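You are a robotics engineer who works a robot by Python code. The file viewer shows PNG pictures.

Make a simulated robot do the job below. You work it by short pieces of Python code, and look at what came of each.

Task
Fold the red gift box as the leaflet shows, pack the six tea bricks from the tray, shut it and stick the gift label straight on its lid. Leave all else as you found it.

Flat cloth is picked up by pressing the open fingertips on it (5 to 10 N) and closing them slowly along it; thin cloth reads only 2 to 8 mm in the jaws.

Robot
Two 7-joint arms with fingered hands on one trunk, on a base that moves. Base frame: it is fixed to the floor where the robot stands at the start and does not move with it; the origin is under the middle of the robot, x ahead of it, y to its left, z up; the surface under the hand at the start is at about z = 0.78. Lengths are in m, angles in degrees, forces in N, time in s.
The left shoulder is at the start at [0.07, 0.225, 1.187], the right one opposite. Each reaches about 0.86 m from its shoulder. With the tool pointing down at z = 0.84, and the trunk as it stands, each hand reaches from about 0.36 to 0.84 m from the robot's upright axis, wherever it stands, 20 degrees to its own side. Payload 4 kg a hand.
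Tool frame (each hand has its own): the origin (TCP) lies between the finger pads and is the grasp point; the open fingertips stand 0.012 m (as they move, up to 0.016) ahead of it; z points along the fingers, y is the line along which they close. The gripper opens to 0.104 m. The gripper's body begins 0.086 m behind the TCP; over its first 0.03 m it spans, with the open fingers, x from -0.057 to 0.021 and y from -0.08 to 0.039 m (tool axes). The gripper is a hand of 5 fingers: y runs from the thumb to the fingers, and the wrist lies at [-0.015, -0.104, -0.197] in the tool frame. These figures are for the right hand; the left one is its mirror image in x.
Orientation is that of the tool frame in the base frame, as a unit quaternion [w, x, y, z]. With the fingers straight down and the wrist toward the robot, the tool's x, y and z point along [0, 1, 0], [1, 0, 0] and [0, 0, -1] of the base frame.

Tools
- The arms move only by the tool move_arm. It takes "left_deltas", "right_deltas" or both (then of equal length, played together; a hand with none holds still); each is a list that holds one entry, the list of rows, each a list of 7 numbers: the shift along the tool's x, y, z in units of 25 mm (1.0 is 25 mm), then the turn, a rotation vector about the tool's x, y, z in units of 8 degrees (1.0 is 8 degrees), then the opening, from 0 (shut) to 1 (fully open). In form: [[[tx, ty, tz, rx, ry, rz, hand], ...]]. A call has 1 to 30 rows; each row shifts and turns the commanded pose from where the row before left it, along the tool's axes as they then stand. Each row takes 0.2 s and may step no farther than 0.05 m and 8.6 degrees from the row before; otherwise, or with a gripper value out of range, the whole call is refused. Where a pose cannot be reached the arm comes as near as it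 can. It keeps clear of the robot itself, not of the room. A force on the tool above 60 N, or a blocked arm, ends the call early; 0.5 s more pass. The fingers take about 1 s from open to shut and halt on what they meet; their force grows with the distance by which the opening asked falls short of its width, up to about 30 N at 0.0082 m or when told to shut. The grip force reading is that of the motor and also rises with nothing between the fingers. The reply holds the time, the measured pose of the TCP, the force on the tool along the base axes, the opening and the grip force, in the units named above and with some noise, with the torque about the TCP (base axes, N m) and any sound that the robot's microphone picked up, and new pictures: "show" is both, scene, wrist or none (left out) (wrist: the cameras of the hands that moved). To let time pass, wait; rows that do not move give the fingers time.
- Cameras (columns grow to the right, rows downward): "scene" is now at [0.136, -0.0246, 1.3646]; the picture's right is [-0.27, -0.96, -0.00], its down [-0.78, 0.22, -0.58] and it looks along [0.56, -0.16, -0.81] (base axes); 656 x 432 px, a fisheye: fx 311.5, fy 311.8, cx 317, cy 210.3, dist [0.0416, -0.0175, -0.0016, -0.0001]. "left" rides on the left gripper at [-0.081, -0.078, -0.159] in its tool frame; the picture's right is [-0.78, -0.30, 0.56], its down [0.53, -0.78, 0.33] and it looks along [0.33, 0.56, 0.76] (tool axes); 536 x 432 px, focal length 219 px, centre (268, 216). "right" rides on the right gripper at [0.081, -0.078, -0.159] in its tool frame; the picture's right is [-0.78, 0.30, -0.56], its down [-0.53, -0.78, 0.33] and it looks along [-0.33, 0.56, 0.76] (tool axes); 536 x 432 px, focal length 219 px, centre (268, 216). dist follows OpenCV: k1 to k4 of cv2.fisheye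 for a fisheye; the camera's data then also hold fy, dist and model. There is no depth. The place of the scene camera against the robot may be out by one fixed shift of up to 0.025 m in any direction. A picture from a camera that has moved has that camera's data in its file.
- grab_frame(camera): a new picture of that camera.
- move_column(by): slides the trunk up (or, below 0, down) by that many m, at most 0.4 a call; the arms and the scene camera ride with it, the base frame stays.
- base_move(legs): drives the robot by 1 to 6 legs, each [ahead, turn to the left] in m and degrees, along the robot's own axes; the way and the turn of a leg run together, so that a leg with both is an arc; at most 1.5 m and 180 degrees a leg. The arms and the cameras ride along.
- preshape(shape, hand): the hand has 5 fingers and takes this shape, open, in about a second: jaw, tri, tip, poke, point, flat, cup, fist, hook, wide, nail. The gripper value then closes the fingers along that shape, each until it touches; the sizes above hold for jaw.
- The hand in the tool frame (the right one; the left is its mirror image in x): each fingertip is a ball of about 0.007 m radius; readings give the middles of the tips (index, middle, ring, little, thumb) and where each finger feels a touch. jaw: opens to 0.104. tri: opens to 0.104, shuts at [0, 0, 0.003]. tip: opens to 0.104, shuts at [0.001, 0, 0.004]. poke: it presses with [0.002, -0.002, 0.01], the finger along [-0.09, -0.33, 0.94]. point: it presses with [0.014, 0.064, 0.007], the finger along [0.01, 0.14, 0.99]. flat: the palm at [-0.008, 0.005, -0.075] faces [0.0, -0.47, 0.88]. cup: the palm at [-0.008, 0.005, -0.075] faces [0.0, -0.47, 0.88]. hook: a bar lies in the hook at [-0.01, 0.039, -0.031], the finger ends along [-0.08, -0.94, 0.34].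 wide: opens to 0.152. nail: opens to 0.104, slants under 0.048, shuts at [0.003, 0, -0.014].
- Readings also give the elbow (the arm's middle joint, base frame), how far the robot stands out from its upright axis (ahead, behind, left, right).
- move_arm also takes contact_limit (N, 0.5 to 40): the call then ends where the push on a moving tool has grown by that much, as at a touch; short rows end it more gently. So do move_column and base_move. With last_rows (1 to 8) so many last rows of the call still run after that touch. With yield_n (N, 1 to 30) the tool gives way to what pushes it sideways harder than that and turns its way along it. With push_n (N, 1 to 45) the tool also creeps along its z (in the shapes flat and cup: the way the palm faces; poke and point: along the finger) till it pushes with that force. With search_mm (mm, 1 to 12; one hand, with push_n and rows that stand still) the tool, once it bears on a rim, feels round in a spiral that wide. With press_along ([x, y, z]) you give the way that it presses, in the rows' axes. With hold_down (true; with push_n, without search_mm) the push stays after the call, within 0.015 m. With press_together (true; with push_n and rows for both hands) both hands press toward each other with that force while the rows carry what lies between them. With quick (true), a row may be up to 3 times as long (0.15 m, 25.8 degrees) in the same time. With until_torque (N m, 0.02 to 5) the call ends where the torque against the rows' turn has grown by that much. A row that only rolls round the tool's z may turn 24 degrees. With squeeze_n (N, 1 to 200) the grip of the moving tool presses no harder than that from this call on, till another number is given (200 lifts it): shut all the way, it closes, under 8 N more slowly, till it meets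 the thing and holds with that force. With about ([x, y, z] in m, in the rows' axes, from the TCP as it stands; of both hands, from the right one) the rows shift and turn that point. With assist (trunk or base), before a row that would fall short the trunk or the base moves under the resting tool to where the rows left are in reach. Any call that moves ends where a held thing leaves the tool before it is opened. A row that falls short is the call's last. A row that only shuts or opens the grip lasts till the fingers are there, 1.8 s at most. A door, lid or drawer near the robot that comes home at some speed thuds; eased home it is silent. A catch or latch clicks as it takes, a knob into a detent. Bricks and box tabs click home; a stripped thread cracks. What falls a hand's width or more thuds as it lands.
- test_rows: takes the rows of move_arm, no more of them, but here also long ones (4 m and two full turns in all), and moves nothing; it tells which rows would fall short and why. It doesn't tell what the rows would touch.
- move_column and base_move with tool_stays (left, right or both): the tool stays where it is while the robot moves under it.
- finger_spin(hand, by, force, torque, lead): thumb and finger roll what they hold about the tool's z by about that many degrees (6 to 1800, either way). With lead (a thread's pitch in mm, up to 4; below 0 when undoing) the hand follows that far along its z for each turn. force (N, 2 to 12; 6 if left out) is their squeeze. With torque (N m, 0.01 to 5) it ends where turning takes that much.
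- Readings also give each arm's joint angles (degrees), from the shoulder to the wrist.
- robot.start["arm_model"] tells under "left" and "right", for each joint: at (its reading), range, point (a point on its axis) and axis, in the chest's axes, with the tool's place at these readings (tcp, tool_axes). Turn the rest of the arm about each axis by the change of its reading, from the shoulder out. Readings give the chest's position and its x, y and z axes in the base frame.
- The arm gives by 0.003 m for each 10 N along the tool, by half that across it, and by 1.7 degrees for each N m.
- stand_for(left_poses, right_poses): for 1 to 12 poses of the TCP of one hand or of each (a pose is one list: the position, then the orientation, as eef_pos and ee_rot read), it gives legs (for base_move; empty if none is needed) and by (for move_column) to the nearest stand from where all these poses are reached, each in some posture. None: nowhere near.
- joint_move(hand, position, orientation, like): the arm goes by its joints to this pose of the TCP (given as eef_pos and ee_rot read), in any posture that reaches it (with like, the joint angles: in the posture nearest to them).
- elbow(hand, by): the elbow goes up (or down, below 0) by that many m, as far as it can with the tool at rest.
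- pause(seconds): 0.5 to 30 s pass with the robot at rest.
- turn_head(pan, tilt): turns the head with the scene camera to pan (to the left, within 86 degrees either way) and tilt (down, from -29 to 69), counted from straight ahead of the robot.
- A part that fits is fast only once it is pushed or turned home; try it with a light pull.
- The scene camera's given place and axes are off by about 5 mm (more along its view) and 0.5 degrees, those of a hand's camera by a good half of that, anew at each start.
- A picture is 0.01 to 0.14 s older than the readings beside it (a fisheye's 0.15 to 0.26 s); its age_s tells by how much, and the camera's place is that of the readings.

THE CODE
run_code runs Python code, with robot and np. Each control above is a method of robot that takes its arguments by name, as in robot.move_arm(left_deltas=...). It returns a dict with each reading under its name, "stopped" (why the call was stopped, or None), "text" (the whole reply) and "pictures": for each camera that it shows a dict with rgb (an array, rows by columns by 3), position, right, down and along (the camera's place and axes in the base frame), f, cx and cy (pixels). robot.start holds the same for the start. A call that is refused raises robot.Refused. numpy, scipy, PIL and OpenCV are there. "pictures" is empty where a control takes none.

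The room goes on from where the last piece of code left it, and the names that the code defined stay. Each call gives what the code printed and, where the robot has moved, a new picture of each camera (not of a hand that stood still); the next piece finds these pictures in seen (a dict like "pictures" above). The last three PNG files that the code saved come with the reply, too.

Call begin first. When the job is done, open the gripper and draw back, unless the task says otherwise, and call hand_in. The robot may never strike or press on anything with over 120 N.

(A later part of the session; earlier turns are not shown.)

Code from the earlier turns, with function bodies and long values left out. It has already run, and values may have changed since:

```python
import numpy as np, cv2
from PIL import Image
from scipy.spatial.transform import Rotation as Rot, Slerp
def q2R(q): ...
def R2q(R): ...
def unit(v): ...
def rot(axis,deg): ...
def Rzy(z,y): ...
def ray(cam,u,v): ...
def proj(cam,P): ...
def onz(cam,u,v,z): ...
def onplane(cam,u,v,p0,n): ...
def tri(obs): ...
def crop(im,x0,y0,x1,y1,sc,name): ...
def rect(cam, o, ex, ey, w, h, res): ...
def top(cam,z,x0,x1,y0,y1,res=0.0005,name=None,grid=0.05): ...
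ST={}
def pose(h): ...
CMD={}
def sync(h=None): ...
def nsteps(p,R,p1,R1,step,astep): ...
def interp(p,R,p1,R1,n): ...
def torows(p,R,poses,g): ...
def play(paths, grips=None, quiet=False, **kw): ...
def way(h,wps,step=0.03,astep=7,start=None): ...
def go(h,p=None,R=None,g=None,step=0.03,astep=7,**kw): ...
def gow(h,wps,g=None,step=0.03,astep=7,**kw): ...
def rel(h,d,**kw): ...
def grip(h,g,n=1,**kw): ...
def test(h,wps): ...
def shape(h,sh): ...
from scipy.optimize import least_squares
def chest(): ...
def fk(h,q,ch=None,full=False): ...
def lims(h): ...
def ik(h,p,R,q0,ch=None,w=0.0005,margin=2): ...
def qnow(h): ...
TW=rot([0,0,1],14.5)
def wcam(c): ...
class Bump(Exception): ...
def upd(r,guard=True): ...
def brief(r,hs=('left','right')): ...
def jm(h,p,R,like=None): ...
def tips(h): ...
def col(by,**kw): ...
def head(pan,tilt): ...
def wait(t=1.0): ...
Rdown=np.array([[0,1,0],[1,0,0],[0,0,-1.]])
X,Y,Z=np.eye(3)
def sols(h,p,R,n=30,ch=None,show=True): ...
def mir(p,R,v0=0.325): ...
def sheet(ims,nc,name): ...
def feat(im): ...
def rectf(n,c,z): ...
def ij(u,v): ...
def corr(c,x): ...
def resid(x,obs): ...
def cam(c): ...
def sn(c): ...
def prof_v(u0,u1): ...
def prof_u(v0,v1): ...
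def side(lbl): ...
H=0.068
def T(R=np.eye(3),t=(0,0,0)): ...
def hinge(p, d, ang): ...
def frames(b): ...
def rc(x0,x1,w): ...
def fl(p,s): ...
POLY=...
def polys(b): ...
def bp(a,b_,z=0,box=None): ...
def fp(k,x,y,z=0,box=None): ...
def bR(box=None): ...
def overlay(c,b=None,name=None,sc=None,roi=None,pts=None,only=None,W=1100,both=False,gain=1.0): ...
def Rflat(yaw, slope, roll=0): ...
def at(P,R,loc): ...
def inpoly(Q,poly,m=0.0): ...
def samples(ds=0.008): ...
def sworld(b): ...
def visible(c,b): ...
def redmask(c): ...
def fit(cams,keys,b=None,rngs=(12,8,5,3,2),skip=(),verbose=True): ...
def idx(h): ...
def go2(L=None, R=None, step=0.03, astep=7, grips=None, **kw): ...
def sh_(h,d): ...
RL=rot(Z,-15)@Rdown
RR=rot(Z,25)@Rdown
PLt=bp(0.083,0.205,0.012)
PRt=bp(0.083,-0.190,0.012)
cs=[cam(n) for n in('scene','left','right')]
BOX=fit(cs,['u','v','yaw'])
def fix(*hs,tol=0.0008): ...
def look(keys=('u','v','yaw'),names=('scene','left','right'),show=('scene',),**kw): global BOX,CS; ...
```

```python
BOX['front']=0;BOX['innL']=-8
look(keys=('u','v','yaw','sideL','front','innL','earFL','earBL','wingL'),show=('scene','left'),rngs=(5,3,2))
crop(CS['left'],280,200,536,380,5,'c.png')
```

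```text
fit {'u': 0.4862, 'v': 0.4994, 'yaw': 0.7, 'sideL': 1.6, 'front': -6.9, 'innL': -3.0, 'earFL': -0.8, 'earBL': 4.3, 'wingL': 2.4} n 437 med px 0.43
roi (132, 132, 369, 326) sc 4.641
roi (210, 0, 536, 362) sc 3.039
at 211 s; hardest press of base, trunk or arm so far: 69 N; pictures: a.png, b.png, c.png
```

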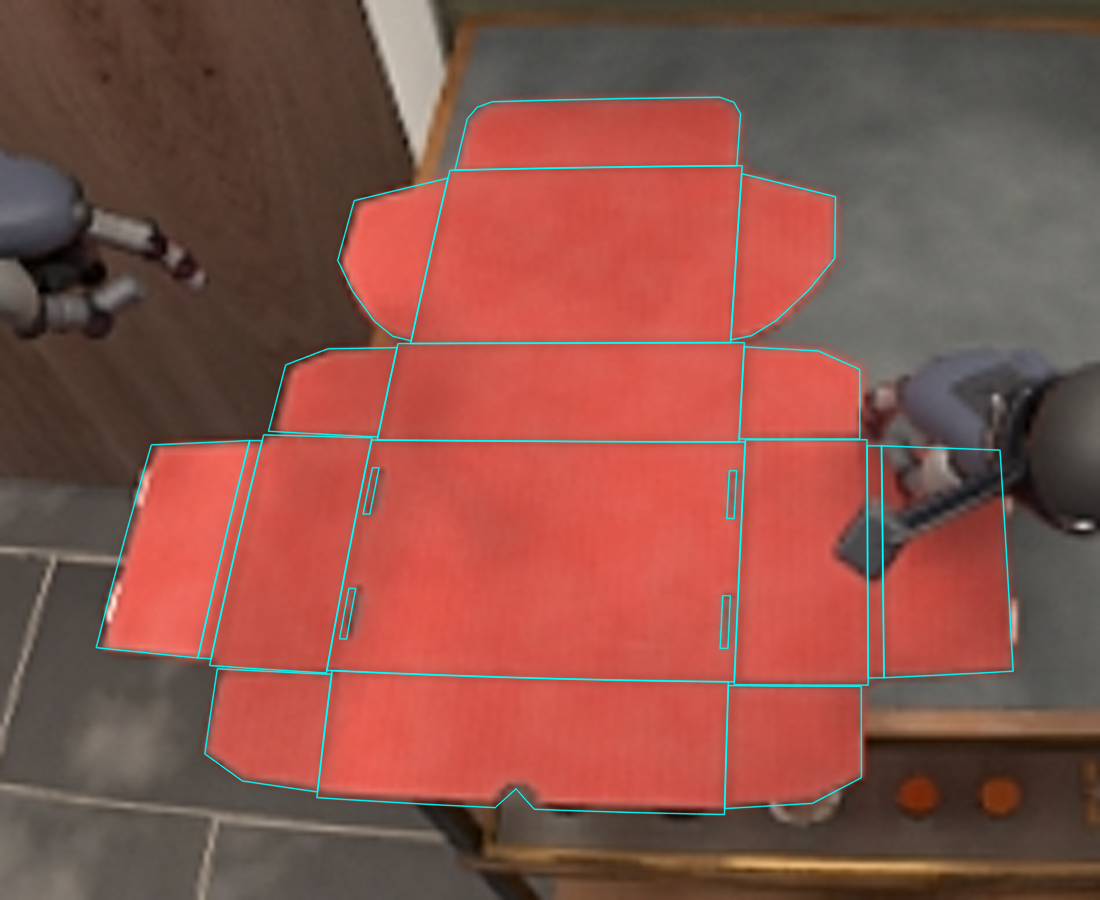

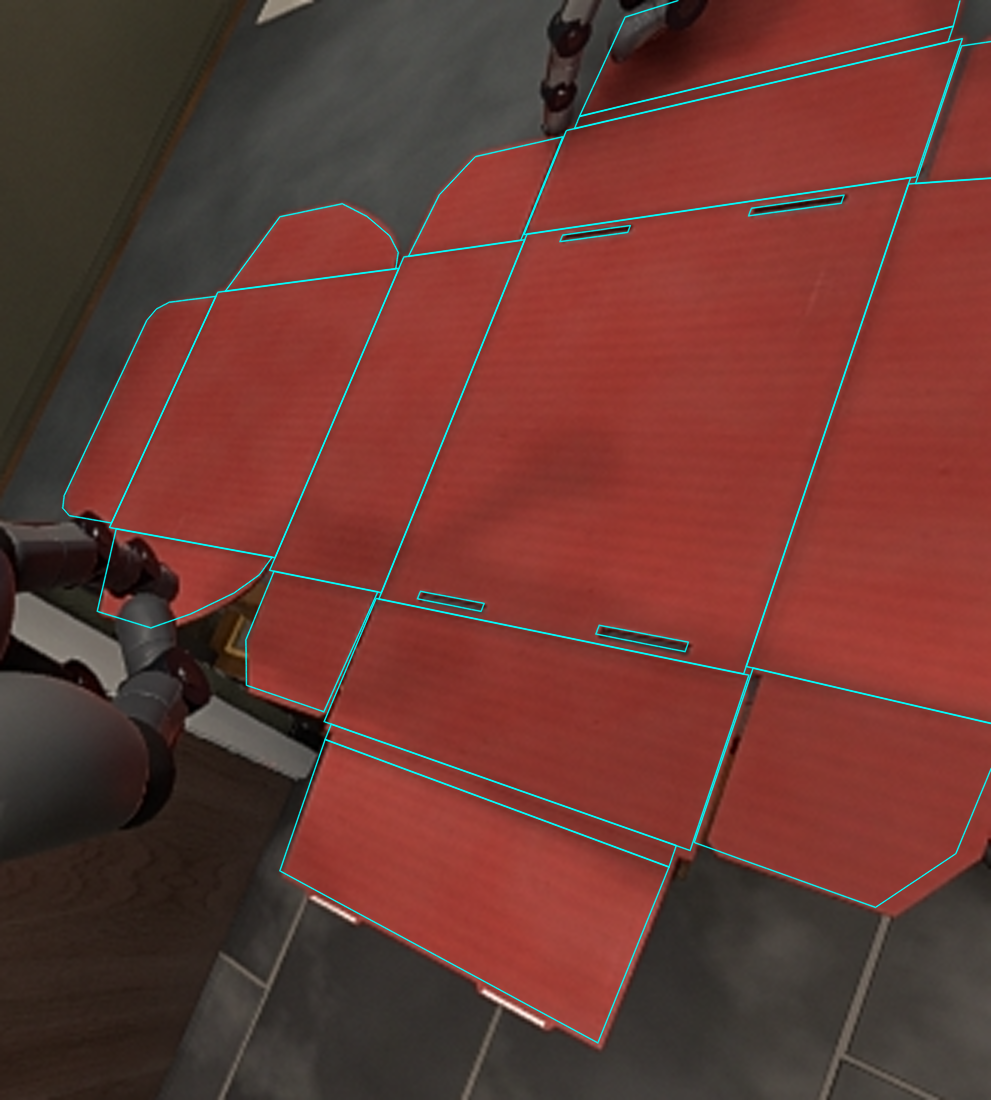

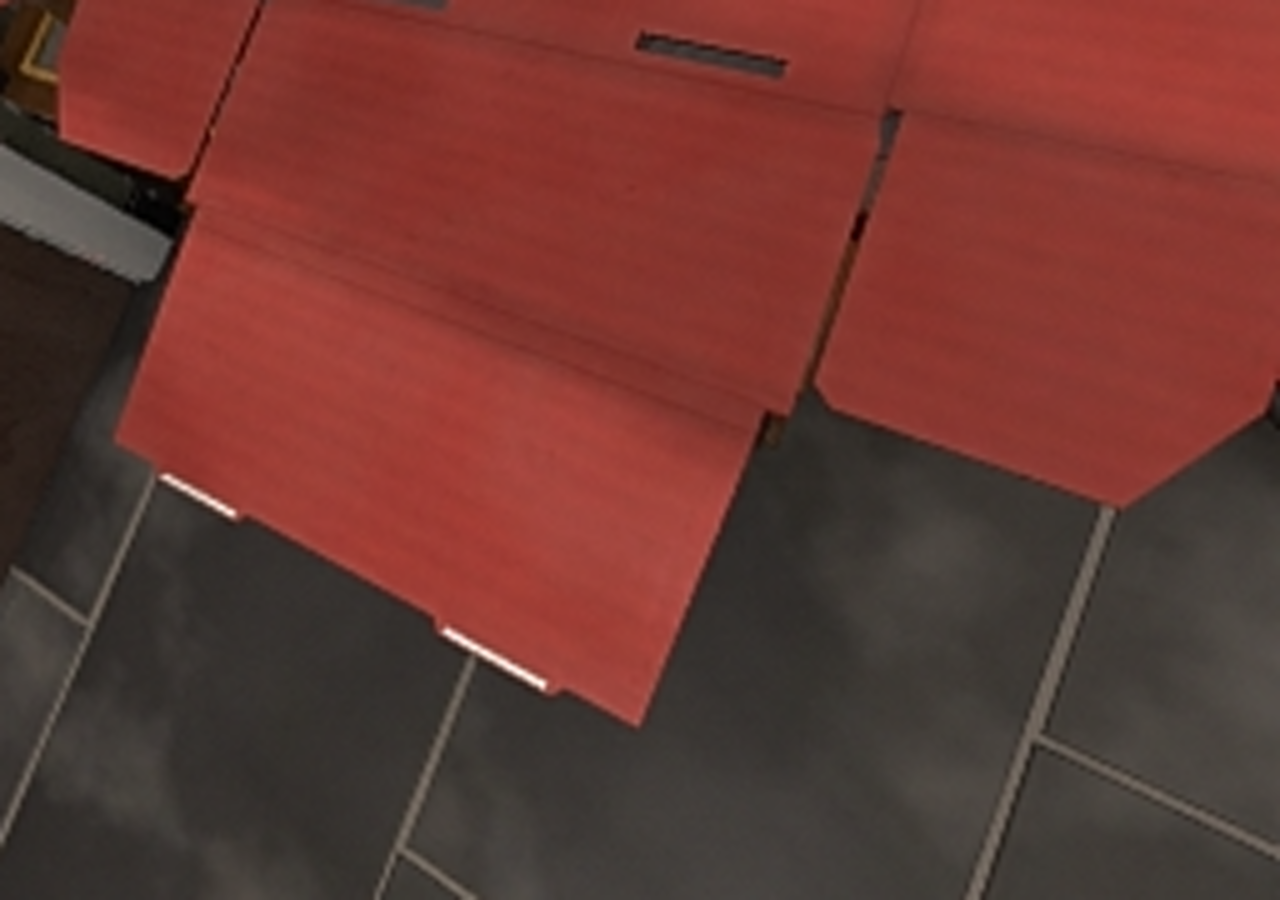

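```python
helpers7=r'''
MCP=np.array([[0.006,0.030,-0.080],[-0.011,0.029,-0.081],[-0.029,0.026,-0.083],[-0.045,0.020,-0.087],[0.005,-0.0305,-0.0975]])
LNK=[(0.047,0.026,0.017),(0.048,0.029,0.018),(0.046,0.027,0.017),(0.040,0.024,0.017),(0.049,0.035,0.021)]
TIPS={'point':[[0.0142,0.063,0.0],[-0.01,-0.0075,-0.056],[-0.025,-0.0105,-0.06],[-0.037,-0.01,-0.062],[0.0183,0.032,-0.0264]],
 'poke':[[0.0021,0.001,0.0046],[-0.0086,-0.0037,-0.0457],[-0.0247,-0.0074,-0.0517],[-0.0378,-0.008,-0.0583],[0.0109,-0.0003,-0.0367]],
 'flat':[[0.0119,0.094,-0.022],[-0.011,0.103,-0.017],[-0.033,0.093,-0.021],[-0.055,0.072,-0.032],[0.041,0.056,-0.046]]}
def tipsof(sh,g=1.0):
    if sh in TIPS: return np.array(TIPS[sh])
    w=0.007+0.052*g
    if sh=='jaw': return np.array([[0.006,w,0.004],[-0.011,w,0.004],[-0.028,w+0.001,0],[-0.043,w+0.001,-0.012-0.007*g],[0,-w-0.001,0.003]])
    if sh=='tip': return np.array([[0.0005,w,0.003],[-0.009,-0.003,-0.046],[-0.024,-0.007,-0.053],[-0.036,-0.008,-0.06],[0.0005,-w-0.001,0.002]])
    if sh=='tri': return np.array([[0.008,w,0.004],[-0.009,w,0.004],[-0.024,-0.007,-0.053],[-0.036,-0.008,-0.06],[0.0,-w-0.001,0.003]])
    if sh=='wide':
        w=0.007+0.076*g; z=0.003-0.018*max(0,(w-0.059)/0.024); return np.array([[0.006,w,z],[-0.011,w,z],[-0.028,w,z-0.003],[-0.045,w-0.004,z-0.02],[0.004,-w-0.001,z]])
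_HC={}
def handmodel(h,sh,g=1.0):
    key=(h,sh,round(g,2))
    if key in _HC: return _HC[key]
    tp=tipsof(sh,g); C=[];Rr=[];Nm=[]
    def cap(a,b,r0,r1,nm):
        n=max(2,int(np.linalg.norm(b-a)/(0.8*min(r0,r1)))+1)
        for t in np.linspace(0,1,n): C.append(a+(b-a)*t); Rr.append(r0+(r1-r0)*t); Nm.append(nm)
    for i,nm in enumerate(('index','middle','ring','little','thumb')):
        m=MCP[i]; d=tp[i]-m; D=np.linalg.norm(d); e=d/D; L=LNK[i]
        nrm=unit(np.cross(e,[1,0,0])) if i<4 else -unit(np.cross(e,[1,0,0]))
        if i==4 and sh=='flat': nrm=unit(np.array([1,0,0])-e*e[0])
        best=None
        for a in np.radians(np.arange(0,120,1.0)):
            p1=np.array([L[0],0]); p2=p1+L[1]*np.array([np.cos(a),-np.sin(a)]); p3=p2+L[2]*np.array([np.cos(1.7*a),-np.sin(1.7*a)])
            if best is None or abs(np.linalg.norm(p3)-D)<best[0]: best=(abs(np.linalg.norm(p3)-D),p1,p2,p3)
        _,p1,p2,p3=best; th=-np.arctan2(p3[1],p3[0]); R2=np.array([[np.cos(th),-np.sin(th)],[np.sin(th),np.cos(th)]])*D/np.linalg.norm(p3)
        P=[m]+[m+e*(R2@p)[0]+nrm*(R2@p)[1] for p in(p1,p2,p3)]
        cap(P[0],P[1],*( (0.009,0.008) if i<4 else (0.014,0.010)),nm+'1'); cap(P[1],P[2],0.008,0.008,nm+'2'); cap(P[2],P[3],0.008,0.007,nm+'3')
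        if i<4: cap(m,np.array([-0.015+(m[0]+0.018)*0.7,-0.045,-0.122]),0.011,0.015,'palm')
    cap(np.array([-0.015,-0.068,-0.148]),np.array([-0.015,-0.104,-0.197]),0.036,0.042,'wrist')
    cap(np.array([0.081,-0.08,-0.165]),np.array([0.081,-0.081,-0.166]),0.027,0.027,'cam'); cap(np.array([0.0,-0.095,-0.185]),np.array([0.075,-0.09,-0.18]),0.012,0.012,'cam')
    C=np.array(C)
    if h=='left': C=C*[-1,1,1]
    _HC[key]=(C,np.array(Rr),np.array(Nm)); return _HC[key]
def tl_(h,sh,i=0,g=1.0): return tipsof(sh,g)[i]*([-1,1,1] if h=='left' else 1)
def spheres(h,sh,p,R,g=1.0,elbow=None):
    C,Rr,Nm=handmodel(h,sh,g); C=p+C@R.T
    if elbow is not None:
        w=p+R@np.array([0.015 if h=='left' else -0.015,-0.104,-0.197]); E=w+(elbow-w)*np.linspace(0.12,1,9)[:,None]
        C=np.vstack([C,E]); Rr=np.r_[Rr,np.linspace(0.042,0.06,9)]; Nm=np.r_[Nm,['forearm']*9]
    return C,Rr,Nm
def d2poly(Q,poly):
    p=np.array(poly); q=np.roll(p,-1,0); e=q-p; w=Q[:,None]-p[None]
    t=np.clip((w*e).sum(2)/(e*e).sum(1),0,1); d=np.linalg.norm(w-t[...,None]*e,axis=2).min(1)
    cr=e[None,:,0]*w[...,1]-e[None,:,1]*w[...,0]; ins=(cr>=0).all(1)|(cr<=0).all(1)
    return np.where(ins,0,d)
CPOLY=dict(POLY); CPOLY['front']=rc(0,H,0.105)
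def dbox(C,lo,hi):
    d=np.maximum(lo-C,C-hi); return np.linalg.norm(np.maximum(d,0),axis=1)+np.minimum(d.max(1),0)
LEAF=(np.array([0.68,0.125,0.78]),unit([0.52,0,0.854]))
def envd(C):
    o={'table':dbox(C,np.array([0.392,-0.50,0.0]),np.array([0.92,0.623,0.78])),'wall':np.minimum(0.92-C[:,0],C[:,1]+0.52)}
    w=C-LEAF[0]; s=w@LEAF[1]; n=w@np.array([-LEAF[1][2],0,LEAF[1][0]])
    o['leaflet']=np.linalg.norm(np.column_stack([np.maximum(0,np.maximum(-s,s-0.32)),np.maximum(0,np.maximum(w[:,1],-0.44-w[:,1])),np.maximum(n,0)]),axis=1)
    return o
def dists(S,b):
    C,Rr,Nm=S; F=frames(b); o={}
    for k,pl in CPOLY.items():
        L=(C-F[k][:3,3])@F[k][:3,:3]; o[k]=np.hypot(d2poly(L[:,:2],pl),L[:,2]+0.00125)-0.00125-Rr
    for k,v in envd(C).items(): o[k]=v-Rr
    return o
def near(S,b,thr=0.008,other=None,ign=()):
    o=dists(S,b); Nm=S[2]
    if other is not None: o['OTHER']=(np.linalg.norm(S[0][:,None]-other[0][None],axis=2)-other[1][None]).min(1)-S[1]-0.01
    out=[]
    for k,d in o.items():
        for nm in dict.fromkeys(Nm[d<thr]):
            if not any(k.startswith(a) and nm.startswith(c) for a,c in ign): out.append((float(d[Nm==nm].min()),k,str(nm)))
    out.sort(); return out
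def fmt(l,n=5): return ' '.join('%s/%s:%.0f'%(k,nm,d*1000) for d,k,nm in l[:n])
def chest_at(u,v,hd,z): return np.array([u,v,z]),rot(Z,hd)
def check(h,sh,seq,ch=None,q0=None,other=None,ign=(),thr=0.008,g=1.0):
    q=qnow(h) if q0 is None else q0; lo,hi=lims(h); out=[]
    for i,it in enumerate(seq):
        (p,R),b=it[0],it[1]; gg=it[2] if len(it)>2 else g
        q,e,a=ik(h,p,R,q,ch); el=fk(h,q,ch,True)[2][3]; S=spheres(h,sh,p,R,gg,el); out.append((S,b))
        print(i,'ik %.0fmm'%e,np.round(q).astype(int),'|',fmt(near(S,b,thr,other,ign)))
    return out
def draw(Ss,b,eye=(-0.5,-0.4,0.6),size=420,span=0.6,ctr=None):
    ctr=bp(0,0,0.08,b) if ctr is None else np.array(ctr); f=-unit(eye); r_=unit(np.cross(f,Z if abs(f[2])<0.99 else X)); d_=np.cross(f,r_)
    pts=[];rad=[];colr=[]; F=frames(b)
    for k,pl in CPOLY.items():
        pl=np.array(pl); gx,gy=np.meshgrid(np.arange(pl[:,0].min(),pl[:,0].max(),0.003),np.arange(pl[:,1].min(),pl[:,1].max(),0.003)); Q=np.column_stack([gx.ravel(),gy.ravel()]); Q=Q[d2poly(Q,pl)==0]
        P=np.column_stack([Q,np.zeros(len(Q))])@F[k][:3,:3].T+F[k][:3,3]; sh=0.5+0.5*abs(F[k][:3,2]@unit([-.4,.2,.9])); pts+=list(P); rad+=[0.002]*len(P); colr+=[(230*sh,60*sh+(hash(k)%40),50*sh)]*len(P)
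    for S,cc in zip(Ss,((120,140,220),(120,200,140))):
        for c,r,n in zip(*S): k=0.6 if n in('cam','forearm','wrist') else 1.15 if n[:5]=='thumb' else 1; pts.append(c); rad.append(r); colr.append(tuple(min(255,x*k) for x in cc))
    pts=np.array(pts); im=np.full((size,size,3),235,np.uint8); s=size/span; uv=lambda P:np.column_stack([(P-ctr)@r_,(P-ctr)@d_])*s+size/2
    cv2.fillPoly(im,[uv(np.array([[.392,-.5,.78],[.392,.623,.78],[.92,.623,.78],[.92,-.5,.78]])).astype(np.int32)],(190,190,190))
    U=uv(pts)
    for i in np.argsort(-(pts@f)):
        cv2.circle(im,(int(U[i,0]),int(U[i,1])),max(1,int(round(rad[i]*s))),colr[i],-1)
        if rad[i]>0.003: cv2.circle(im,(int(U[i,0]),int(U[i,1])),max(1,int(round(rad[i]*s))),tuple(x*0.75 for x in colr[i]),1)
    return im
'''
open('/workdir/helpers7.py','w').write(helpers7)
exec(helpers7)
for k in('sideL','front','innL','earFL','earBL','wingL'): BOX[k]=0
# check model against the present picture
c=CS['scene']; im=cv2.resize(c['rgb'][120:300,40:440],None,fx=4,fy=4,interpolation=cv2.INTER_CUBIC)
for h in('left','right'):
    C,Rr,Nm=spheres(h,'point',*pose(h),elbow=ST[h+'_elbow'])
    for p,r_,uv in zip(C,Rr,proj(c,C)):
        cv2.circle(im,(int((uv[0]-40+.5)*4),int((uv[1]-120+.5)*4)),int(r_/np.linalg.norm(p-c['position'])*311*4),(0,255,255),1)
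Image.fromarray(im).save('a.png')
```

```text
at 211 s; hardest press of base, trunk or arm so far: 69 N; pictures: a.png
```

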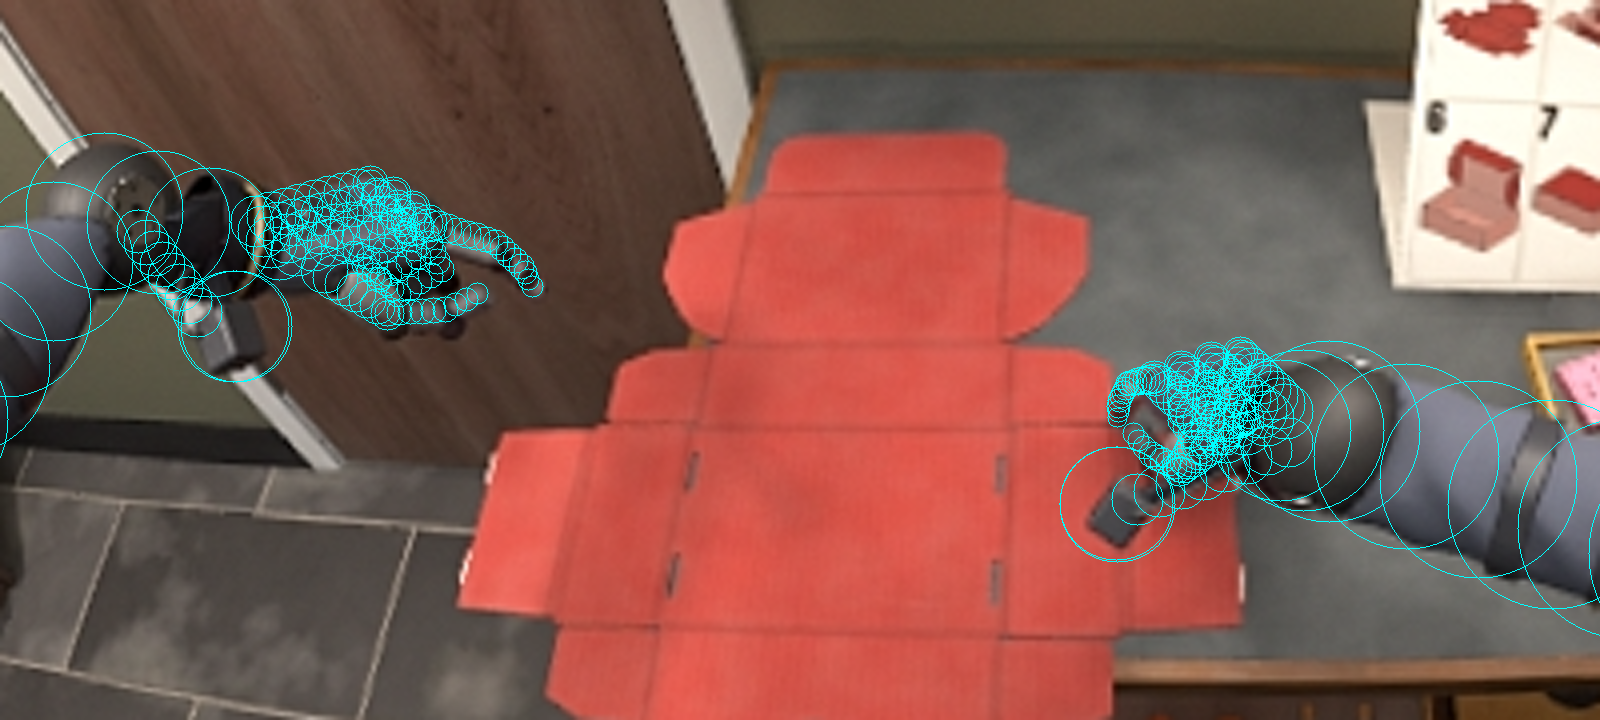

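```python
def B_(**kw): b=dict(BOX); b.update(kw); return b
def shoulder(h,ch=None):
    cp,cR=ch or chest(); return cp+cR@np.array([0.07,0.225 if h=='left' else -0.225,0])
def optR(h,sh,P,b,R0,ign,loc=None,ch=None,other=None,g=1.0,want=0.018,wR=0.3,Rnat=None,wn=0.1,Rnext=None):
    loc=tl_(h,sh,0,g) if loc is None else loc; S0=shoulder(h,ch); Nm=handmodel(h,sh,g)[2]
    wl=np.array([0.015 if h=='left' else -0.015,-0.104,-0.197])
    def f(x):
        R=Rot.from_rotvec(x).as_matrix()@R0; p=P-R@loc; S=spheres(h,sh,p,R,g); o=dists(S,b); res=[]
        dt=np.linalg.norm(S[0]-P,axis=1); wnt=np.minimum(want,0.25*dt)
        for k,d in o.items():
            m=np.ones(len(d),bool)
            for a,c in ign:
                if k.startswith(a): m&=~np.char.startswith(Nm,c)
            res.append(np.linalg.norm(np.maximum(wnt-d,0)*m)*100)
        if other is not None:
            d=(np.linalg.norm(S[0][:,None]-other[0][None],axis=2)-other[1][None]).min(1)-S[1]; res.append(np.linalg.norm(np.maximum(0.03-d,0))*100)
        w=p+R@wl; D=np.linalg.norm(w-S0); res.append(max(0,D-0.59)*150)
        ax=R@np.array([0,0.6,0.8]); res.append(max(0,np.arccos(np.clip(ax@unit(w-S0),-1,1))-1.3)*3)
        return np.r_[res,x*wR,Rot.from_matrix(R@Rnat.T).as_rotvec()*wn if Rnat is not None else []]
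    s_=least_squares(f,np.zeros(3),max_nfev=25,diff_step=None,x_scale=0.3)
    R=Rot.from_rotvec(s_.x).as_matrix()@R0; return P-R@loc,R
def Rpt(yaw,slope,roll=0):
    # point shape: finger (0,.35,.94) along yaw, sloping down; roll 0 = palm down
    return rot(Z,yaw)@rot(Y,slope)@rot(X,roll)@rot(Y,-70)@Rdown
CH=chest_at(0.06,0.50,0,1.2)
Rh=Rflat(35,25); midR=tl_('right','flat',1)
hold=at(bp(0.0,0.0,0.006),Rh,midR)
qR=ik('right',*hold,[40,30,-70,100,10,-50,60],CH)[0]; SR=spheres('right','flat',*hold,elbow=fk('right',qR,CH,True)[2][3])
print(np.round(qR),fmt(near(SR,B_(back=130))))
plan=[(0,0.15,0.135,-0.012),(8,0.15,0.135,0),(16,0.15,0.13,0),(20,0.13,0.08,0),(30,0.10,0.07,0),(45,0.075,0.07,0),(60,0.06,0.07,0),(75,0.055,0.07,0),(90,0.055,0.07,0),(105,0.055,0.07,0),(120,0.055,0.07,0),(135,0.055,0.07,0)]
R=Rpt(-70,0,0); seq=[]; ign=[('back','index3'),('lid','index3'),('wingL','index3')]
for th,rr,bb,dz in plan:
    b=B_(back=th); P=fp('back',rr,bb,-0.0095+dz,b); p,R=optR('left','point',P,b,R,ign,ch=CH,other=SR); seq.append(((p,R),b))
    print(th,np.round(R@[0,.35,.94],2),np.round(R[:,0],2))
out=check('left','point',seq,CH,other=SR)
sheet([draw([out[i][0],SR],out[i][1],eye=(-0.3,0.8,0.5),span=0.7) for i in(0,2,4,6,8,11)],3,'a.png')
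```

```text
[ 30.  43. -82. 128.   3. -63.  55.] base/middle3:-1 table/middle3:1 base/ring3:2 base/index3:4 table/ring3:5
0 [ 0.87 -0.45 -0.21] [ 0.43  0.89 -0.12]
8 [ 0.82 -0.54 -0.2 ] [0.55 0.65 0.52]
16 [ 0.83 -0.55 -0.11] [0.5  0.64 0.58]
20 [ 0.8  -0.6  -0.06] [0.21 0.18 0.96]
30 [ 0.74 -0.68 -0.02] [0.1  0.09 0.99]
45 [ 0.68 -0.33 -0.66] [0.71 0.05 0.7 ]
60 [ 0.89 -0.3  -0.36] [ 0.36 -0.05  0.93]
75 [ 0.92 -0.3  -0.26] [ 0.22 -0.14  0.97]
90 [ 0.95 -0.3  -0.11] [-0.   -0.35  0.94]
105 [ 0.97 -0.26  0.09] [-0.22 -0.55  0.8 ]
120 [ 0.92 -0.24  0.31] [-0.39 -0.68  0.62]
135 [ 0.94 -0.04  0.35] [-0.31 -0.57  0.76]
0 ik 0mm [ 29  27 -72  50  57  47   4] | wingL/index2:-4 innL/forearm:-2 wingL/index1:-1 wingL/index3:2 table/index3:7
1 ik 0mm [ 40  36 -80  53  39  46  -9] | wingL/index3:-8 wingL/index2:-7 wingL/index1:6
2 ik 0mm [ 40  36 -78  54  38  49 -14] | wingL/index3:-8 wingL/index2:-6 wingL/index1:6 wingL/thumb3:8
3 ik 0mm [ 41  40 -76  68  24  37 -43] | lid/index2:-8 lid/index3:-8 wingL/index2:-1 wingL/thumb3:0 wingL/thumb2:1
4 ik 0mm [ 42  42 -78  72  19  40 -47] | lid/index2:-7 lid/index3:-7 wingL/thumb3:-1 wingL/thumb2:0 innL/cam:3
5 ik 0mm [ 52  52 -81 106  38 -23 -29] | lid/index3:-6 back/index3:-1 lid/index2:-1 back/index2:3
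6 ik 0mm [ 18  48 -53 113  -4 -20 -30] | back/index3:-6 back/index2:-1 lid/index3:0 lid/index2:3
7 ik 0mm [ 11  46 -48 115 -15 -19 -34] | back/index3:-6 back/index2:-1 lid/index3:4 lid/index2:6
8 ik 0mm [  4  44 -46 118 -31 -20 -41] | back/index3:-6 back/index2:-1 lid/index3:4 lid/index2:6
9 ik 0mm [ -8  35 -39 118 -60 -18 -44] | back/index3:-6 back/index2:-1 lid/index3:4 lid/index2:6
10 ik 0mm [ -10   32  -44  110 -108  -28  -17] | back/index3:-6 back/index2:-1 lid/index3:5 lid/index2:6
11 ik 0mm [ -12   27  -48  105 -114  -42   -6] | back/index3:-7 back/index2:-2 lid/index3:1 lid/index2:2
at 211 s; hardest press of base, trunk or arm so far: 69 N; pictures: a.png
```

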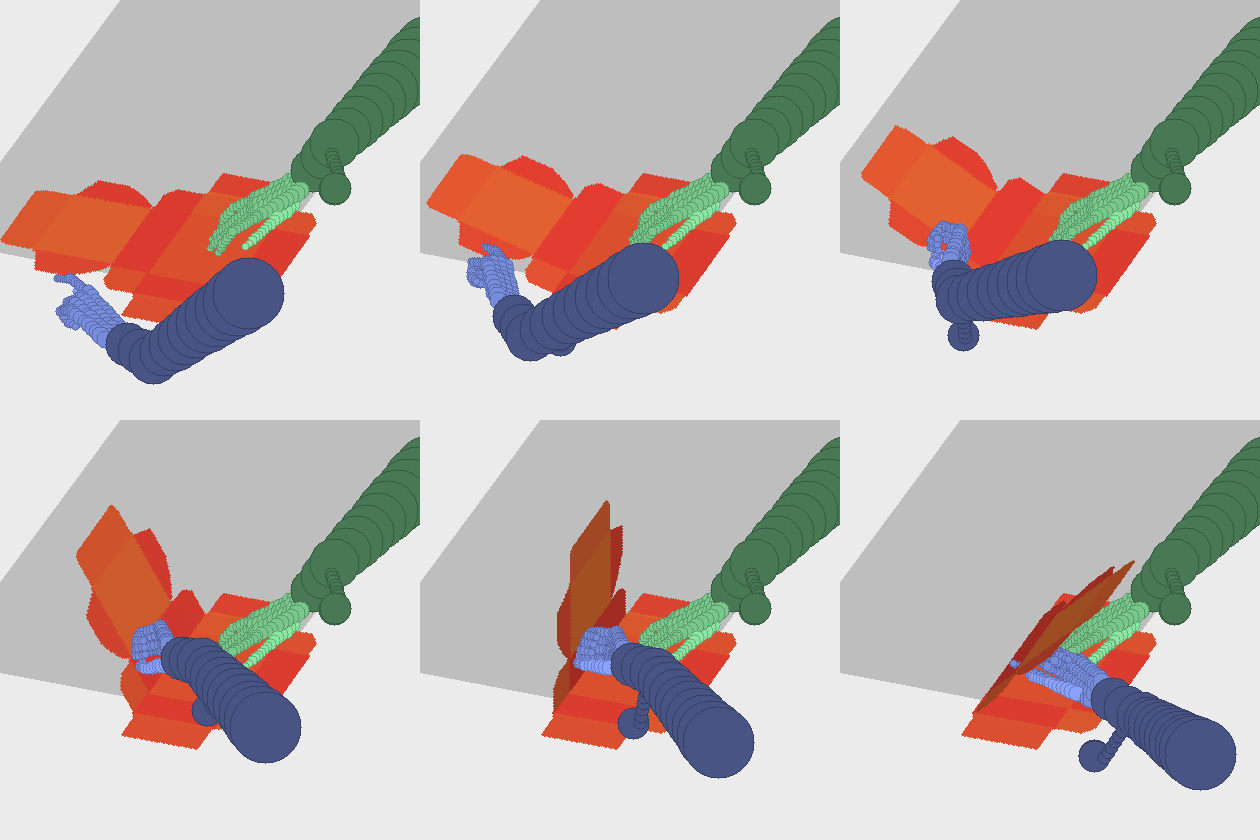

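```python
FD=unit([0,0.35,0.94]); FB=unit([0,0.94,-0.35])   # point shape: finger direction, finger's back
def Rfinger(d,back):
    d=unit(d); k=unit(np.array(back,float)-d*(np.array(back,float)@d))
    return np.column_stack([d,k,np.cross(d,k)])@np.column_stack([FD,FB,np.cross(FD,FB)]).T
def backpose(th,rr,bb,dz,phi,psi,roll):
    b=B_(back=th); Fm=frames(b)['back'][:3,:3]; P=fp('back',rr,bb,-0.0095+dz,b)
    d=Fm@np.array([-np.sin(np.radians(phi)),-np.cos(np.radians(phi)),np.tan(np.radians(psi))])
    k=Fm@np.array([np.sin(np.radians(roll)),0,np.cos(np.radians(roll))])
    return at(P,Rfinger(d,k),tl_('left','point')),b
CH=chest_at(0.08,0.58,-15,1.2)
Rh=Rflat(20,25)
hold=at(bp(0.0,0.0,0.006),Rh,midR)
qR=ik('right',*hold,[40,30,-70,100,10,-50,60],CH)[0]; SR=spheres('right','flat',*hold,elbow=fk('right',qR,CH,True)[2][3])
print(np.round(qR),fmt(near(SR,B_(back=130))))
plan=[(0,0.15,0.137,-0.012,-25,5,0),(8,0.15,0.137,0,-25,5,0),(18,0.15,0.13,0,-20,8,10),(26,0.15,0.085,0,-10,10,20),(35,0.135,0.07,0,-5,12,30),(45,0.12,0.07,0,0,12,40),(60,0.105,0.07,0,5,12,55),(75,0.095,0.07,0,12,12,65),(90,0.09,0.07,0,20,12,70),(105,0.085,0.07,0,20,12,70),(120,0.085,0.07,0,20,12,70),(135,0.085,0.07,0,20,12,70)]
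seq=[backpose(*a) for a in plan]
out=check('left','point',seq,CH,other=SR)
sheet([draw([out[i][0],SR],out[i][1],eye=(0.5,0.8,0.5),span=0.7) for i in(0,2,4,6,8,11)],3,'a.png')
```

```text
[ 29.  37. -84. 127.   0. -68.  56.] base/middle3:-1 table/middle3:1 base/ring3:2 base/index3:4 table/ring3:5
0 ik 26mm [  32   15   14    7  122  -88 -141] | wingL/index2:6 wingL/index3:6
1 ik 22mm [  34   16   14    7  122  -93 -145] | wingL/index2:-6 wingL/index3:-6
2 ik 28mm [  36   15   10    7  124  -97 -142] | wingL/index2:-5 wingL/index3:-5 wingL/index1:7
3 ik 32mm [  40   13    6    7  120  -99 -136] | wingL/index2:-4 wingL/index3:-4 lid/index3:-2 lid/index2:-2 wingL/index1:-1
4 ik 29mm [  42   12    2    7  120 -103 -132] | lid/index2:-2 lid/index3:-2 wingL/index2:-1 table/thumb2:-0 table/thumb1:-0
5 ik 21mm [  43   13   -6    7  121 -106 -130] | lid/index2:-2 lid/index3:-2 wingL/index2:0 wingL/index1:3 wingL/index3:4
6 ik 6mm [  45   14  -15    7  122 -110 -129] | lid/index2:-0 lid/index3:-0 wingL/index2:2 wingL/index3:5 wingL/index1:5
7 ik 0mm [  32   20  -14   39  121 -101 -118] | lid/index3:0 lid/index2:1 wingL/index2:4 wingL/index3:7 wingL/index1:7
8 ik 0mm [  24   26  -14   63  115  -92 -115] | lid/index3:0 lid/index2:1 wingL/index2:4 wingL/index1:7
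9 ik 0mm [  18   28  -12   76  111  -88 -123] | lid/index3:0 lid/index2:1 wingL/index2:4 wingL/index1:7
10 ik 0mm [  11   29   -9   88  107  -83 -131] | lid/index3:-0 lid/index2:1 wingL/index2:4 wingL/index1:7
11 ik 0mm [   4   29   -6   98  101  -79 -141] | lid/index3:-0 lid/index2:1 wingL/index2:4 wingL/index1:7
at 211 s; hardest press of base, trunk or arm so far: 69 N; pictures: a.png
```

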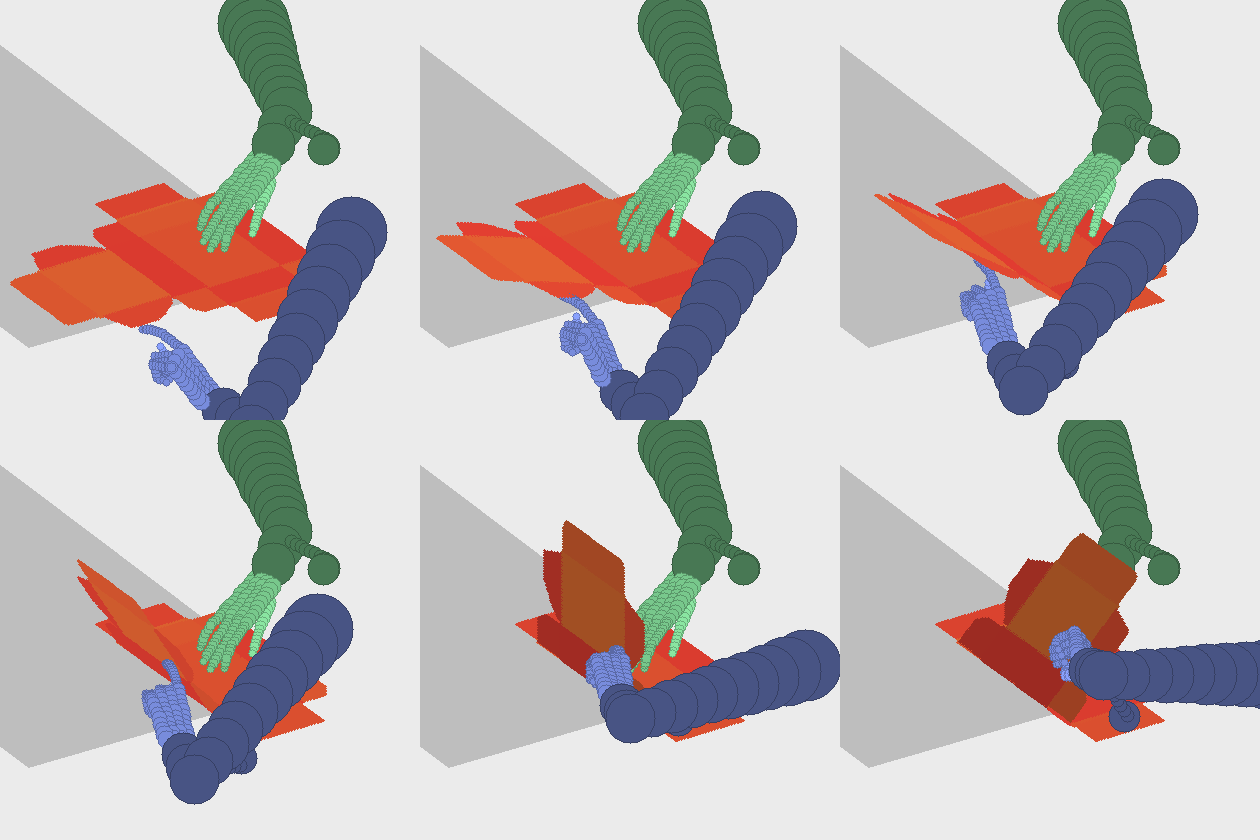

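```python
plan=[(0,0.15,0.137,-0.012,-30,0,0),(8,0.15,0.137,-0.004,-30,0,0),(18,0.15,0.13,-0.003,-25,6,10),(28,0.15,0.085,0,-15,10,20),(37,0.14,0.07,0,-8,12,30),(47,0.125,0.07,0,0,12,40),(60,0.11,0.07,0,5,12,55),(75,0.095,0.07,0,12,12,65),(90,0.09,0.07,0,20,12,70),(105,0.085,0.07,0,20,12,70),(120,0.085,0.07,0,20,12,70),(135,0.085,0.07,0,20,12,70)]
seq=[backpose(*a) for a in plan]
for CH,yw in((chest_at(0.08,0.55,-10,1.08),40),(chest_at(0.07,0.50,0,1.05),50)):
    hold=at(bp(0.0,0.0,0.006),Rflat(yw,25),midR)
    qR=ik('right',*hold,[40,30,-70,100,10,-50,60],CH)[0]; SR=spheres('right','flat',*hold,elbow=fk('right',qR,CH,True)[2][3])
    print(np.round(qR),fmt(near(SR,B_(back=130),0.02)))
    out=check('left','point',seq,CH,other=SR,q0=[40,40,-60,60,-60,60,20])
    print(np.round(fk('left',ik('left',*seq[0][0],[40,40,-60,60,-60,60,20],CH)[0],CH,True)[2],2))
```

```text
[ 48.  48. -79. 142.  31. -67.  42.] base/middle3:-1 table/middle3:1 base/ring3:2 base/index3:4 table/ring3:5
0 ik 0mm [ 22  31 -30  52 -12  64  49] | wingL/index2:4 wingL/index3:5
1 ik 0mm [ 23  31 -28  52 -12  66  45] | wingL/index2:-4 wingL/index3:-3
2 ik 0mm [ 33  25 -30  35 -12  84  46] | wingL/index2:-2 wingL/index3:-2 wingL/index1:6
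3 ik 0mm [ 48  15 -35  12 -17 101  50] | wingL/index2:-4 wingL/index3:-4 innL/forearm:-2 lid/index3:-2 lid/index2:-2
4 ik 0mm [ 50  14 -38  11 -19 105  55] | lid/index2:-2 lid/index3:-2 innL/forearm:-2 wingL/index2:-1 table/thumb1:0
5 ik 0mm [ 46  21 -41  31 -22  99  63] | lid/index2:-2 lid/index3:-2 wingL/index2:0 wingL/index1:3 wingL/index3:4
6 ik 0mm [ 42  29 -43  48 -24  92  70] | lid/index2:-0 lid/index3:-0 wingL/index2:2 wingL/index3:5 wingL/index1:5
7 ik 0mm [ 41  36 -44  62 -29  86  71] | lid/index3:0 lid/index2:1 wingL/index2:4 wingL/index3:7 wingL/index1:7
8 ik 0mm [ 41  44 -45  76 -37  78  71] | lid/index3:0 lid/index2:1 wingL/index2:4 wingL/index1:7
9 ik 0mm [ 38  48 -42  87 -42  73  62] | lid/index3:0 lid/index2:1 wingL/index2:4 wingL/index1:7
10 ik 0mm [ 33  52 -39  98 -46  66  53] | lid/index3:-0 lid/index2:1 wingL/index2:4 wingL/index1:7
11 ik 0mm [ 28  57 -36 107 -51  59  43] | lid/index3:-0 lid/index2:1 wingL/index2:4 wingL/index1:7
[[0.18 0.69 1.08]
 [0.19 0.76 1.08]
 [0.23 0.81 1.  ]
 [0.34 0.9  0.82]
 [0.42 0.9  0.76]
 [0.61 0.86 0.67]
 [0.63 0.82 0.69]]
[ 55.  52. -77. 142.  42. -64.  39.] base/middle3:-1 table/middle3:1 base/ring3:2 base/index3:4 table/ring3:5
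0 ik 0mm [ 35  25 -36  39 -18  70  56] | wingL/index2:4 wingL/index3:5
1 ik 0mm [ 37  24 -34  39 -18  73  51] | wingL/index2:-4 wingL/index3:-3
2 ik 2mm [ 52  13 -44   7  -9  97  48] | wingL/index2:-2 wingL/index3:-2 wingL/index1:6
3 ik 12mm [ 55   9 -47   7 -11 100  54] | innL/forearm:-16 wingL/index2:-4 wingL/index3:-4 lid/index3:-2 lid/index2:-2
4 ik 12mm [ 58   8 -48   7 -15 105  59] | innL/forearm:-15 lid/index2:-2 lid/index3:-2 wingL/index2:-1 table/thumb1:0
5 ik 8mm [ 60   9 -52   7 -19 110  63] | lid/index2:-2 lid/index3:-2 wingL/index2:0 wingL/index1:3 wingL/index3:4
6 ik 0mm [ 57  17 -54  27 -21 103  70] | lid/index2:-0 lid/index3:-0 wingL/index2:2 wingL/index3:5 wingL/index1:5
7 ik 0mm [ 55  27 -56  46 -26  95  71] | lid/index3:0 lid/index2:1 wingL/index2:4 wingL/index3:7 wingL/index1:7
8 ik 0mm [ 56  35 -56  63 -34  87  70] | lid/index3:0 lid/index2:1 wingL/index2:4 wingL/index1:7
9 ik 0mm [ 54  40 -54  75 -38  81  61] | lid/index3:0 lid/index2:1 wingL/index2:4 wingL/index1:7
10 ik 0mm [ 50  45 -51  87 -42  75  52] | lid/index3:-0 lid/index2:1 wingL/index2:4 wingL/index1:7
11 ik 0mm [ 46  50 -48  97 -47  68  42] | lid/index3:-0 lid/index2:1 wingL/index2:4 wingL/index1:7
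[[0.14 0.66 1.05]
 [0.14 0.73 1.05]
 [0.19 0.77 0.98]
 [0.33 0.85 0.81]
 [0.41 0.87 0.76]
 [0.61 0.86 0.67]
 [0.63 0.82 0.69]]
at 211 s; hardest press of base, trunk or arm so far: 69 N; pictures: none, as the robot has not moved
```

```python
def snap(h,sh,p,R,b,panels,side=-1,g=1.0,gap=0.0):
    # shift the hand along the first panel's normal till it just touches the given (coplanar) panels from the outside (-1) or inside (+1)
    F=frames(b); S=spheres(h,sh,p,R,g); best=None
    for k in panels:
        L=(S[0]-F[k][:3,3])@F[k][:3,:3]; d2=d2poly(L[:,:2],CPOLY[k]); m=d2<S[1]
        if m.any():
            zz=(-L[m,2]-0.0025 if side<0 else L[m,2])-np.sqrt(S[1][m]**2-d2[m]**2); i=zz.argmin()
            if best is None or zz[i]<best[0]: best=(zz[i],k,str(S[2][m][i]),L[m][i][:2])
    n=F[panels[0]][:3,2]
    return (p-side*n*(best[0]-gap),R),best
midL=tl_('left','flat',1)
def backflat(th,rr,bb,yaw,slope,roll,gap=0):
    b=B_(back=th); R=Rflat(yaw,slope,roll); P=fp('back',rr,bb,-0.012,b)
    ps,info=snap('left','flat',*at(P,R,midL),b,['back','lid','wingL','earBL'],gap=gap); print(th,info[1:],round(info[0],3))
    return ps,b
plan=[(0,0.165,0.132,-70,0,0,0.008),(8,0.165,0.132,-70,0,5),(16,0.165,0.12,-75,0,12),(24,0.16,0.05,-82,0,22),(35,0.145,0.035,-88,0,32),(47,0.13,0.03,-92,2,42),(60,0.125,0.03,-93,5,50),(75,0.115,0.025,-93,8,55),(90,0.105,0.02,-93,10,60),(105,0.10,0.02,-93,12,70),(120,0.10,0.02,-92,12,80),(135,0.10,0.02,-90,12,90)]
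seq=[backflat(*a) for a in plan]
CH=chest_at(0.07,0.50,0,1.15)
hold=at(bp(0.0,0.0,0.006),Rflat(45,25),midR)
qR=ik('right',*hold,[40,30,-70,100,10,-50,60],CH)[0]; SR=spheres('right','flat',*hold,elbow=fk('right',qR,CH,True)[2][3]); print(np.round(qR))
out=check('left','flat',seq,CH,other=SR,q0=[40,40,-60,60,-60,60,20],thr=0.012,ign=[('lid','index'),('lid','middle'),('lid','ring')])
sheet([draw([out[i][0],SR],out[i][1],eye=(0.5,0.8,0.5),span=0.7) for i in(0,2,4,6,8,11)],3,'a.png')
```

```text
0 ('wingL', 'index2', array([ 0.0618, -0.0655])) -0.014
8 ('wingL', 'index2', array([ 0.0614, -0.0666])) -0.017
16 ('wingL', 'index1', array([ 0.0633, -0.0679])) -0.023
24 ('wingL', 'palm', array([ 0.0628, -0.0637])) -0.03
35 ('wingL', 'palm', array([ 0.0606, -0.0602])) -0.027
47 ('wingL', 'palm', array([ 0.057 , -0.0554])) -0.025
60 ('wingL', 'palm', array([ 0.057 , -0.0586])) -0.026
75 ('wingL', 'palm', array([ 0.0608, -0.0603])) -0.026
90 ('lid', 'index1', array([0.0385, 0.0694])) -0.024
105 ('lid', 'thumb3', array([0.0024, 0.085 ])) -0.023
120 ('lid', 'thumb3', array([0.0038, 0.0849])) -0.025
135 ('lid', 'thumb3', array([0.0061, 0.0848])) -0.027
[ 39.  49. -83. 135.  17. -60.  46.]
0 ik 0mm [ 46  30 -57  36 -44  61  73] | table/middle3:4 table/index3:6 wingL/index2:7 wingL/index1:9
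1 ik 0mm [ 45  35 -57  47 -45  56  75] | wingL/index2:-0 wingL/index1:4 table/middle3:4 wingL/index3:5 table/index3:6
2 ik 0mm [ 48  34 -57  45 -47  58  69] | wingL/index1:-0 wingL/index2:-0 table/index3:3 table/middle3:7 wingL/index3:11
3 ik 0mm [ 49  28 -57  47 -50  55  62] | wingL/palm:-0 wingL/little1:4 wingL/index1:4 wingL/middle1:4 wingL/ring1:4
4 ik 0mm [ 49  30 -56  54 -51  55  55] | wingL/palm:-0 wingL/index1:4 wingL/middle1:5 wingL/ring1:5 wingL/little1:5
5 ik 0mm [ 47  34 -55  64 -53  52  50] | wingL/palm:-0 wingL/index1:3 wingL/middle1:5 wingL/ring1:6 wingL/little1:6
6 ik 0mm [ 46  39 -54  75 -56  47  49] | wingL/palm:-0 wingL/index1:3 wingL/middle1:6 wingL/ring1:9 wingL/little1:11
7 ik 0mm [ 45  44 -56  87 -61  41  52] | wingL/palm:-0 wingL/index1:2 wingL/middle1:8 lid/thumb3:9 wingL/thumb3:9
8 ik 0mm [ 43  49 -56  96 -65  36  52] | lid/thumb3:1 wingL/palm:1 wingL/index1:2 back/thumb3:2 wingL/thumb3:3
9 ik 0mm [ 38  52 -55 104 -67  31  45] | lid/thumb3:-0 back/thumb3:0 wingL/thumb3:3 wingL/thumb2:4 wingL/index1:5
10 ik 0mm [ 30  54 -50 110 -66  26  33] | lid/thumb3:0 back/thumb3:1 wingL/thumb3:3 wingL/thumb2:6 lid/thumb2:7
11 ik 0mm [ 19  54 -42 114 -64  22  18] | lid/thumb3:-0 back/thumb3:2 wingL/thumb3:4 wingL/thumb2:6 lid/thumb2:8
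at 211 s; hardest press of base, trunk or arm so far: 69 N; pictures: a.png
```

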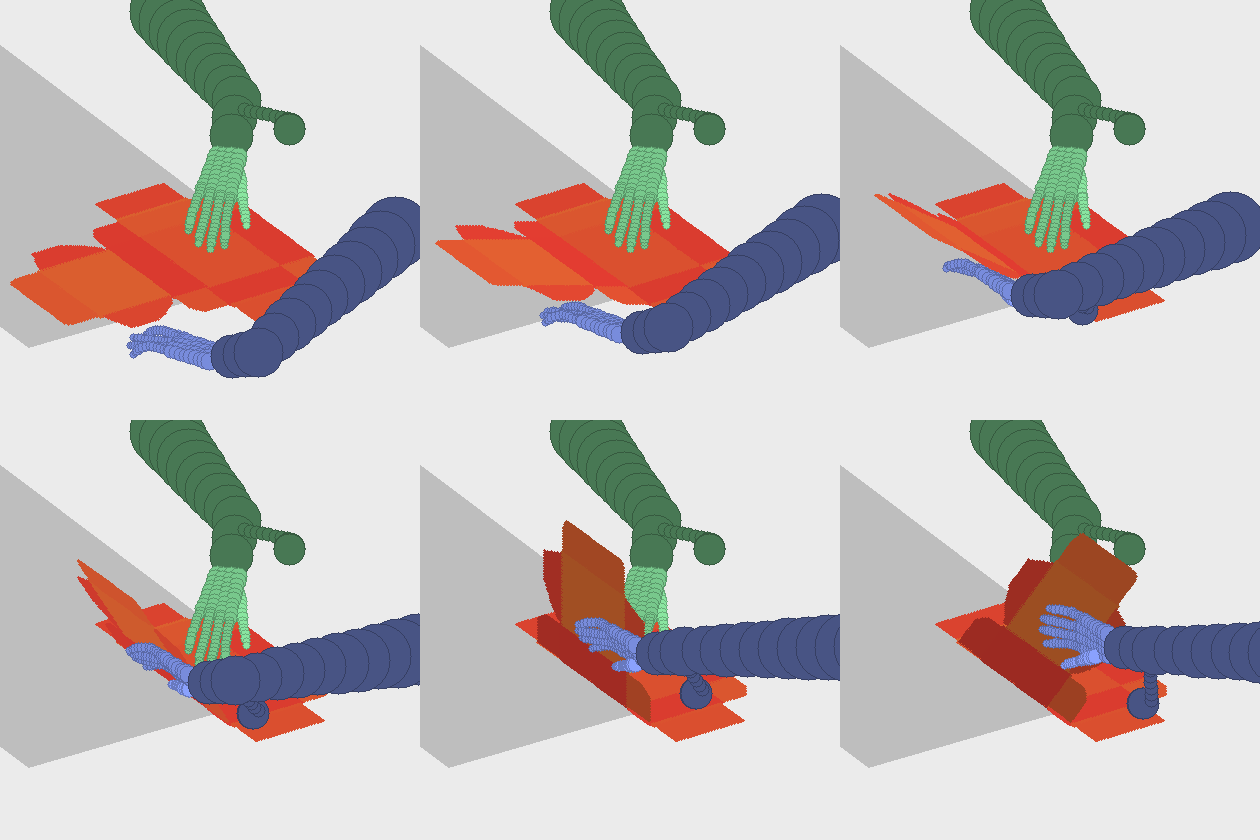

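```python
rel('right',[0,-0.01,0.05]); go('right',[0.45,0.15,0.98],rot(Z,25)@Rdown); fix('right')
go('left',[0.48,0.60,0.98],rot(Z,-25)@Rdown)
def basepose():
    x,y,hd=ST['robot x, y, heading']; p=TW@np.array([x,y,0]); return p[0],p[1],hd+14.5
def drive(u,v,hd,back=False):
    u0,v0,h0=basepose(); d=np.hypot(u-u0,v-v0); a=np.degrees(np.arctan2(v-v0,u-u0))
    if back: a=(a+360)%360-180; d=-d
    legs=[[0,float(a-h0)],[float(d),0],[0,float(hd-a)]]; legs=[l for l in legs if abs(l[0])>0.003 or abs(l[1])>1]
    r=upd(robot.base_move(legs=legs)); sync(); brief(r); print(basepose(),ST['stands out'])
drive(0.06,0.50,0)
col(-0.11)
shape('left','flat'); shape('right','flat')
head(0,55)
look()
```

```text
t=212.2 | R p=[0.5167 0.2733 0.8358] F=[ 0.2 -0.6  1. ] op=0.0000 err=[ 0.  -0.   0.3] 0.1deg
t=214.0 | R p=[0.4516 0.1475 0.9804] F=[-0.1  0.8  0.5] op=0.0000 err=[ 1.6 -2.5  0.4] 0.3deg
t=214.4 | R p=[0.4502 0.1505 0.9801] F=[-0.4  0.5 -0.2] op=0.0000 err=[0.2 0.5 0.1] 0.2deg
t=215.9 | L p=[0.4814 0.5965 0.9797] F=[ 0.2  0.4 -1.1] op=0.0960 err=[ 1.4 -3.5 -0.3] 0.3deg
t=223.7 | L p=[0.5459 0.7705 0.9789] F=[-0.1  0.4 -0.4] op=0.0960 err=[0. 0. 0.] 0.0deg | R p=[0.5084 0.3233 0.9808] F=[ 0.3 -0.1  0.8] op=0.0000 err=[0. 0. 0.] 0.0deg
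(np.float64(0.06509098640987947), np.float64(0.5043626210259726), 0.09999999999999964) [0.541, 0.27, 0.607, 0.578]
t=225.6 | L p=[0.5455 0.7716 0.8713] F=[-0.  -0.2  0.7] op=0.0960 err=[0. 0. 0.] 0.0deg | R p=[0.5097 0.3237 0.8712] F=[-0.6  0.3 -0.8] op=0.0000 err=[0. 0. 0.] 0.0deg
t=226.5 | L p=[0.5458 0.7724 0.8685] F=[-0.1 -1.1  0.1] op=0.0001 err=[ 0.3  0.8 -2.8] 0.1deg
t=227.4 | R p=[0.5102 0.3231 0.8712] F=[-0.2 -0.1 -0.2] op=0.0000 err=[ 0.6 -0.6  0. ] 0.1deg
fit {'u': 0.4857, 'v': 0.5022, 'yaw': 0.7} n 456 med px 0.74
roi (173, 119, 458, 341) sc 3.860
at 228 s; hardest press of base, trunk or arm so far: 69 N; pictures: scene, right, left, a.png
```

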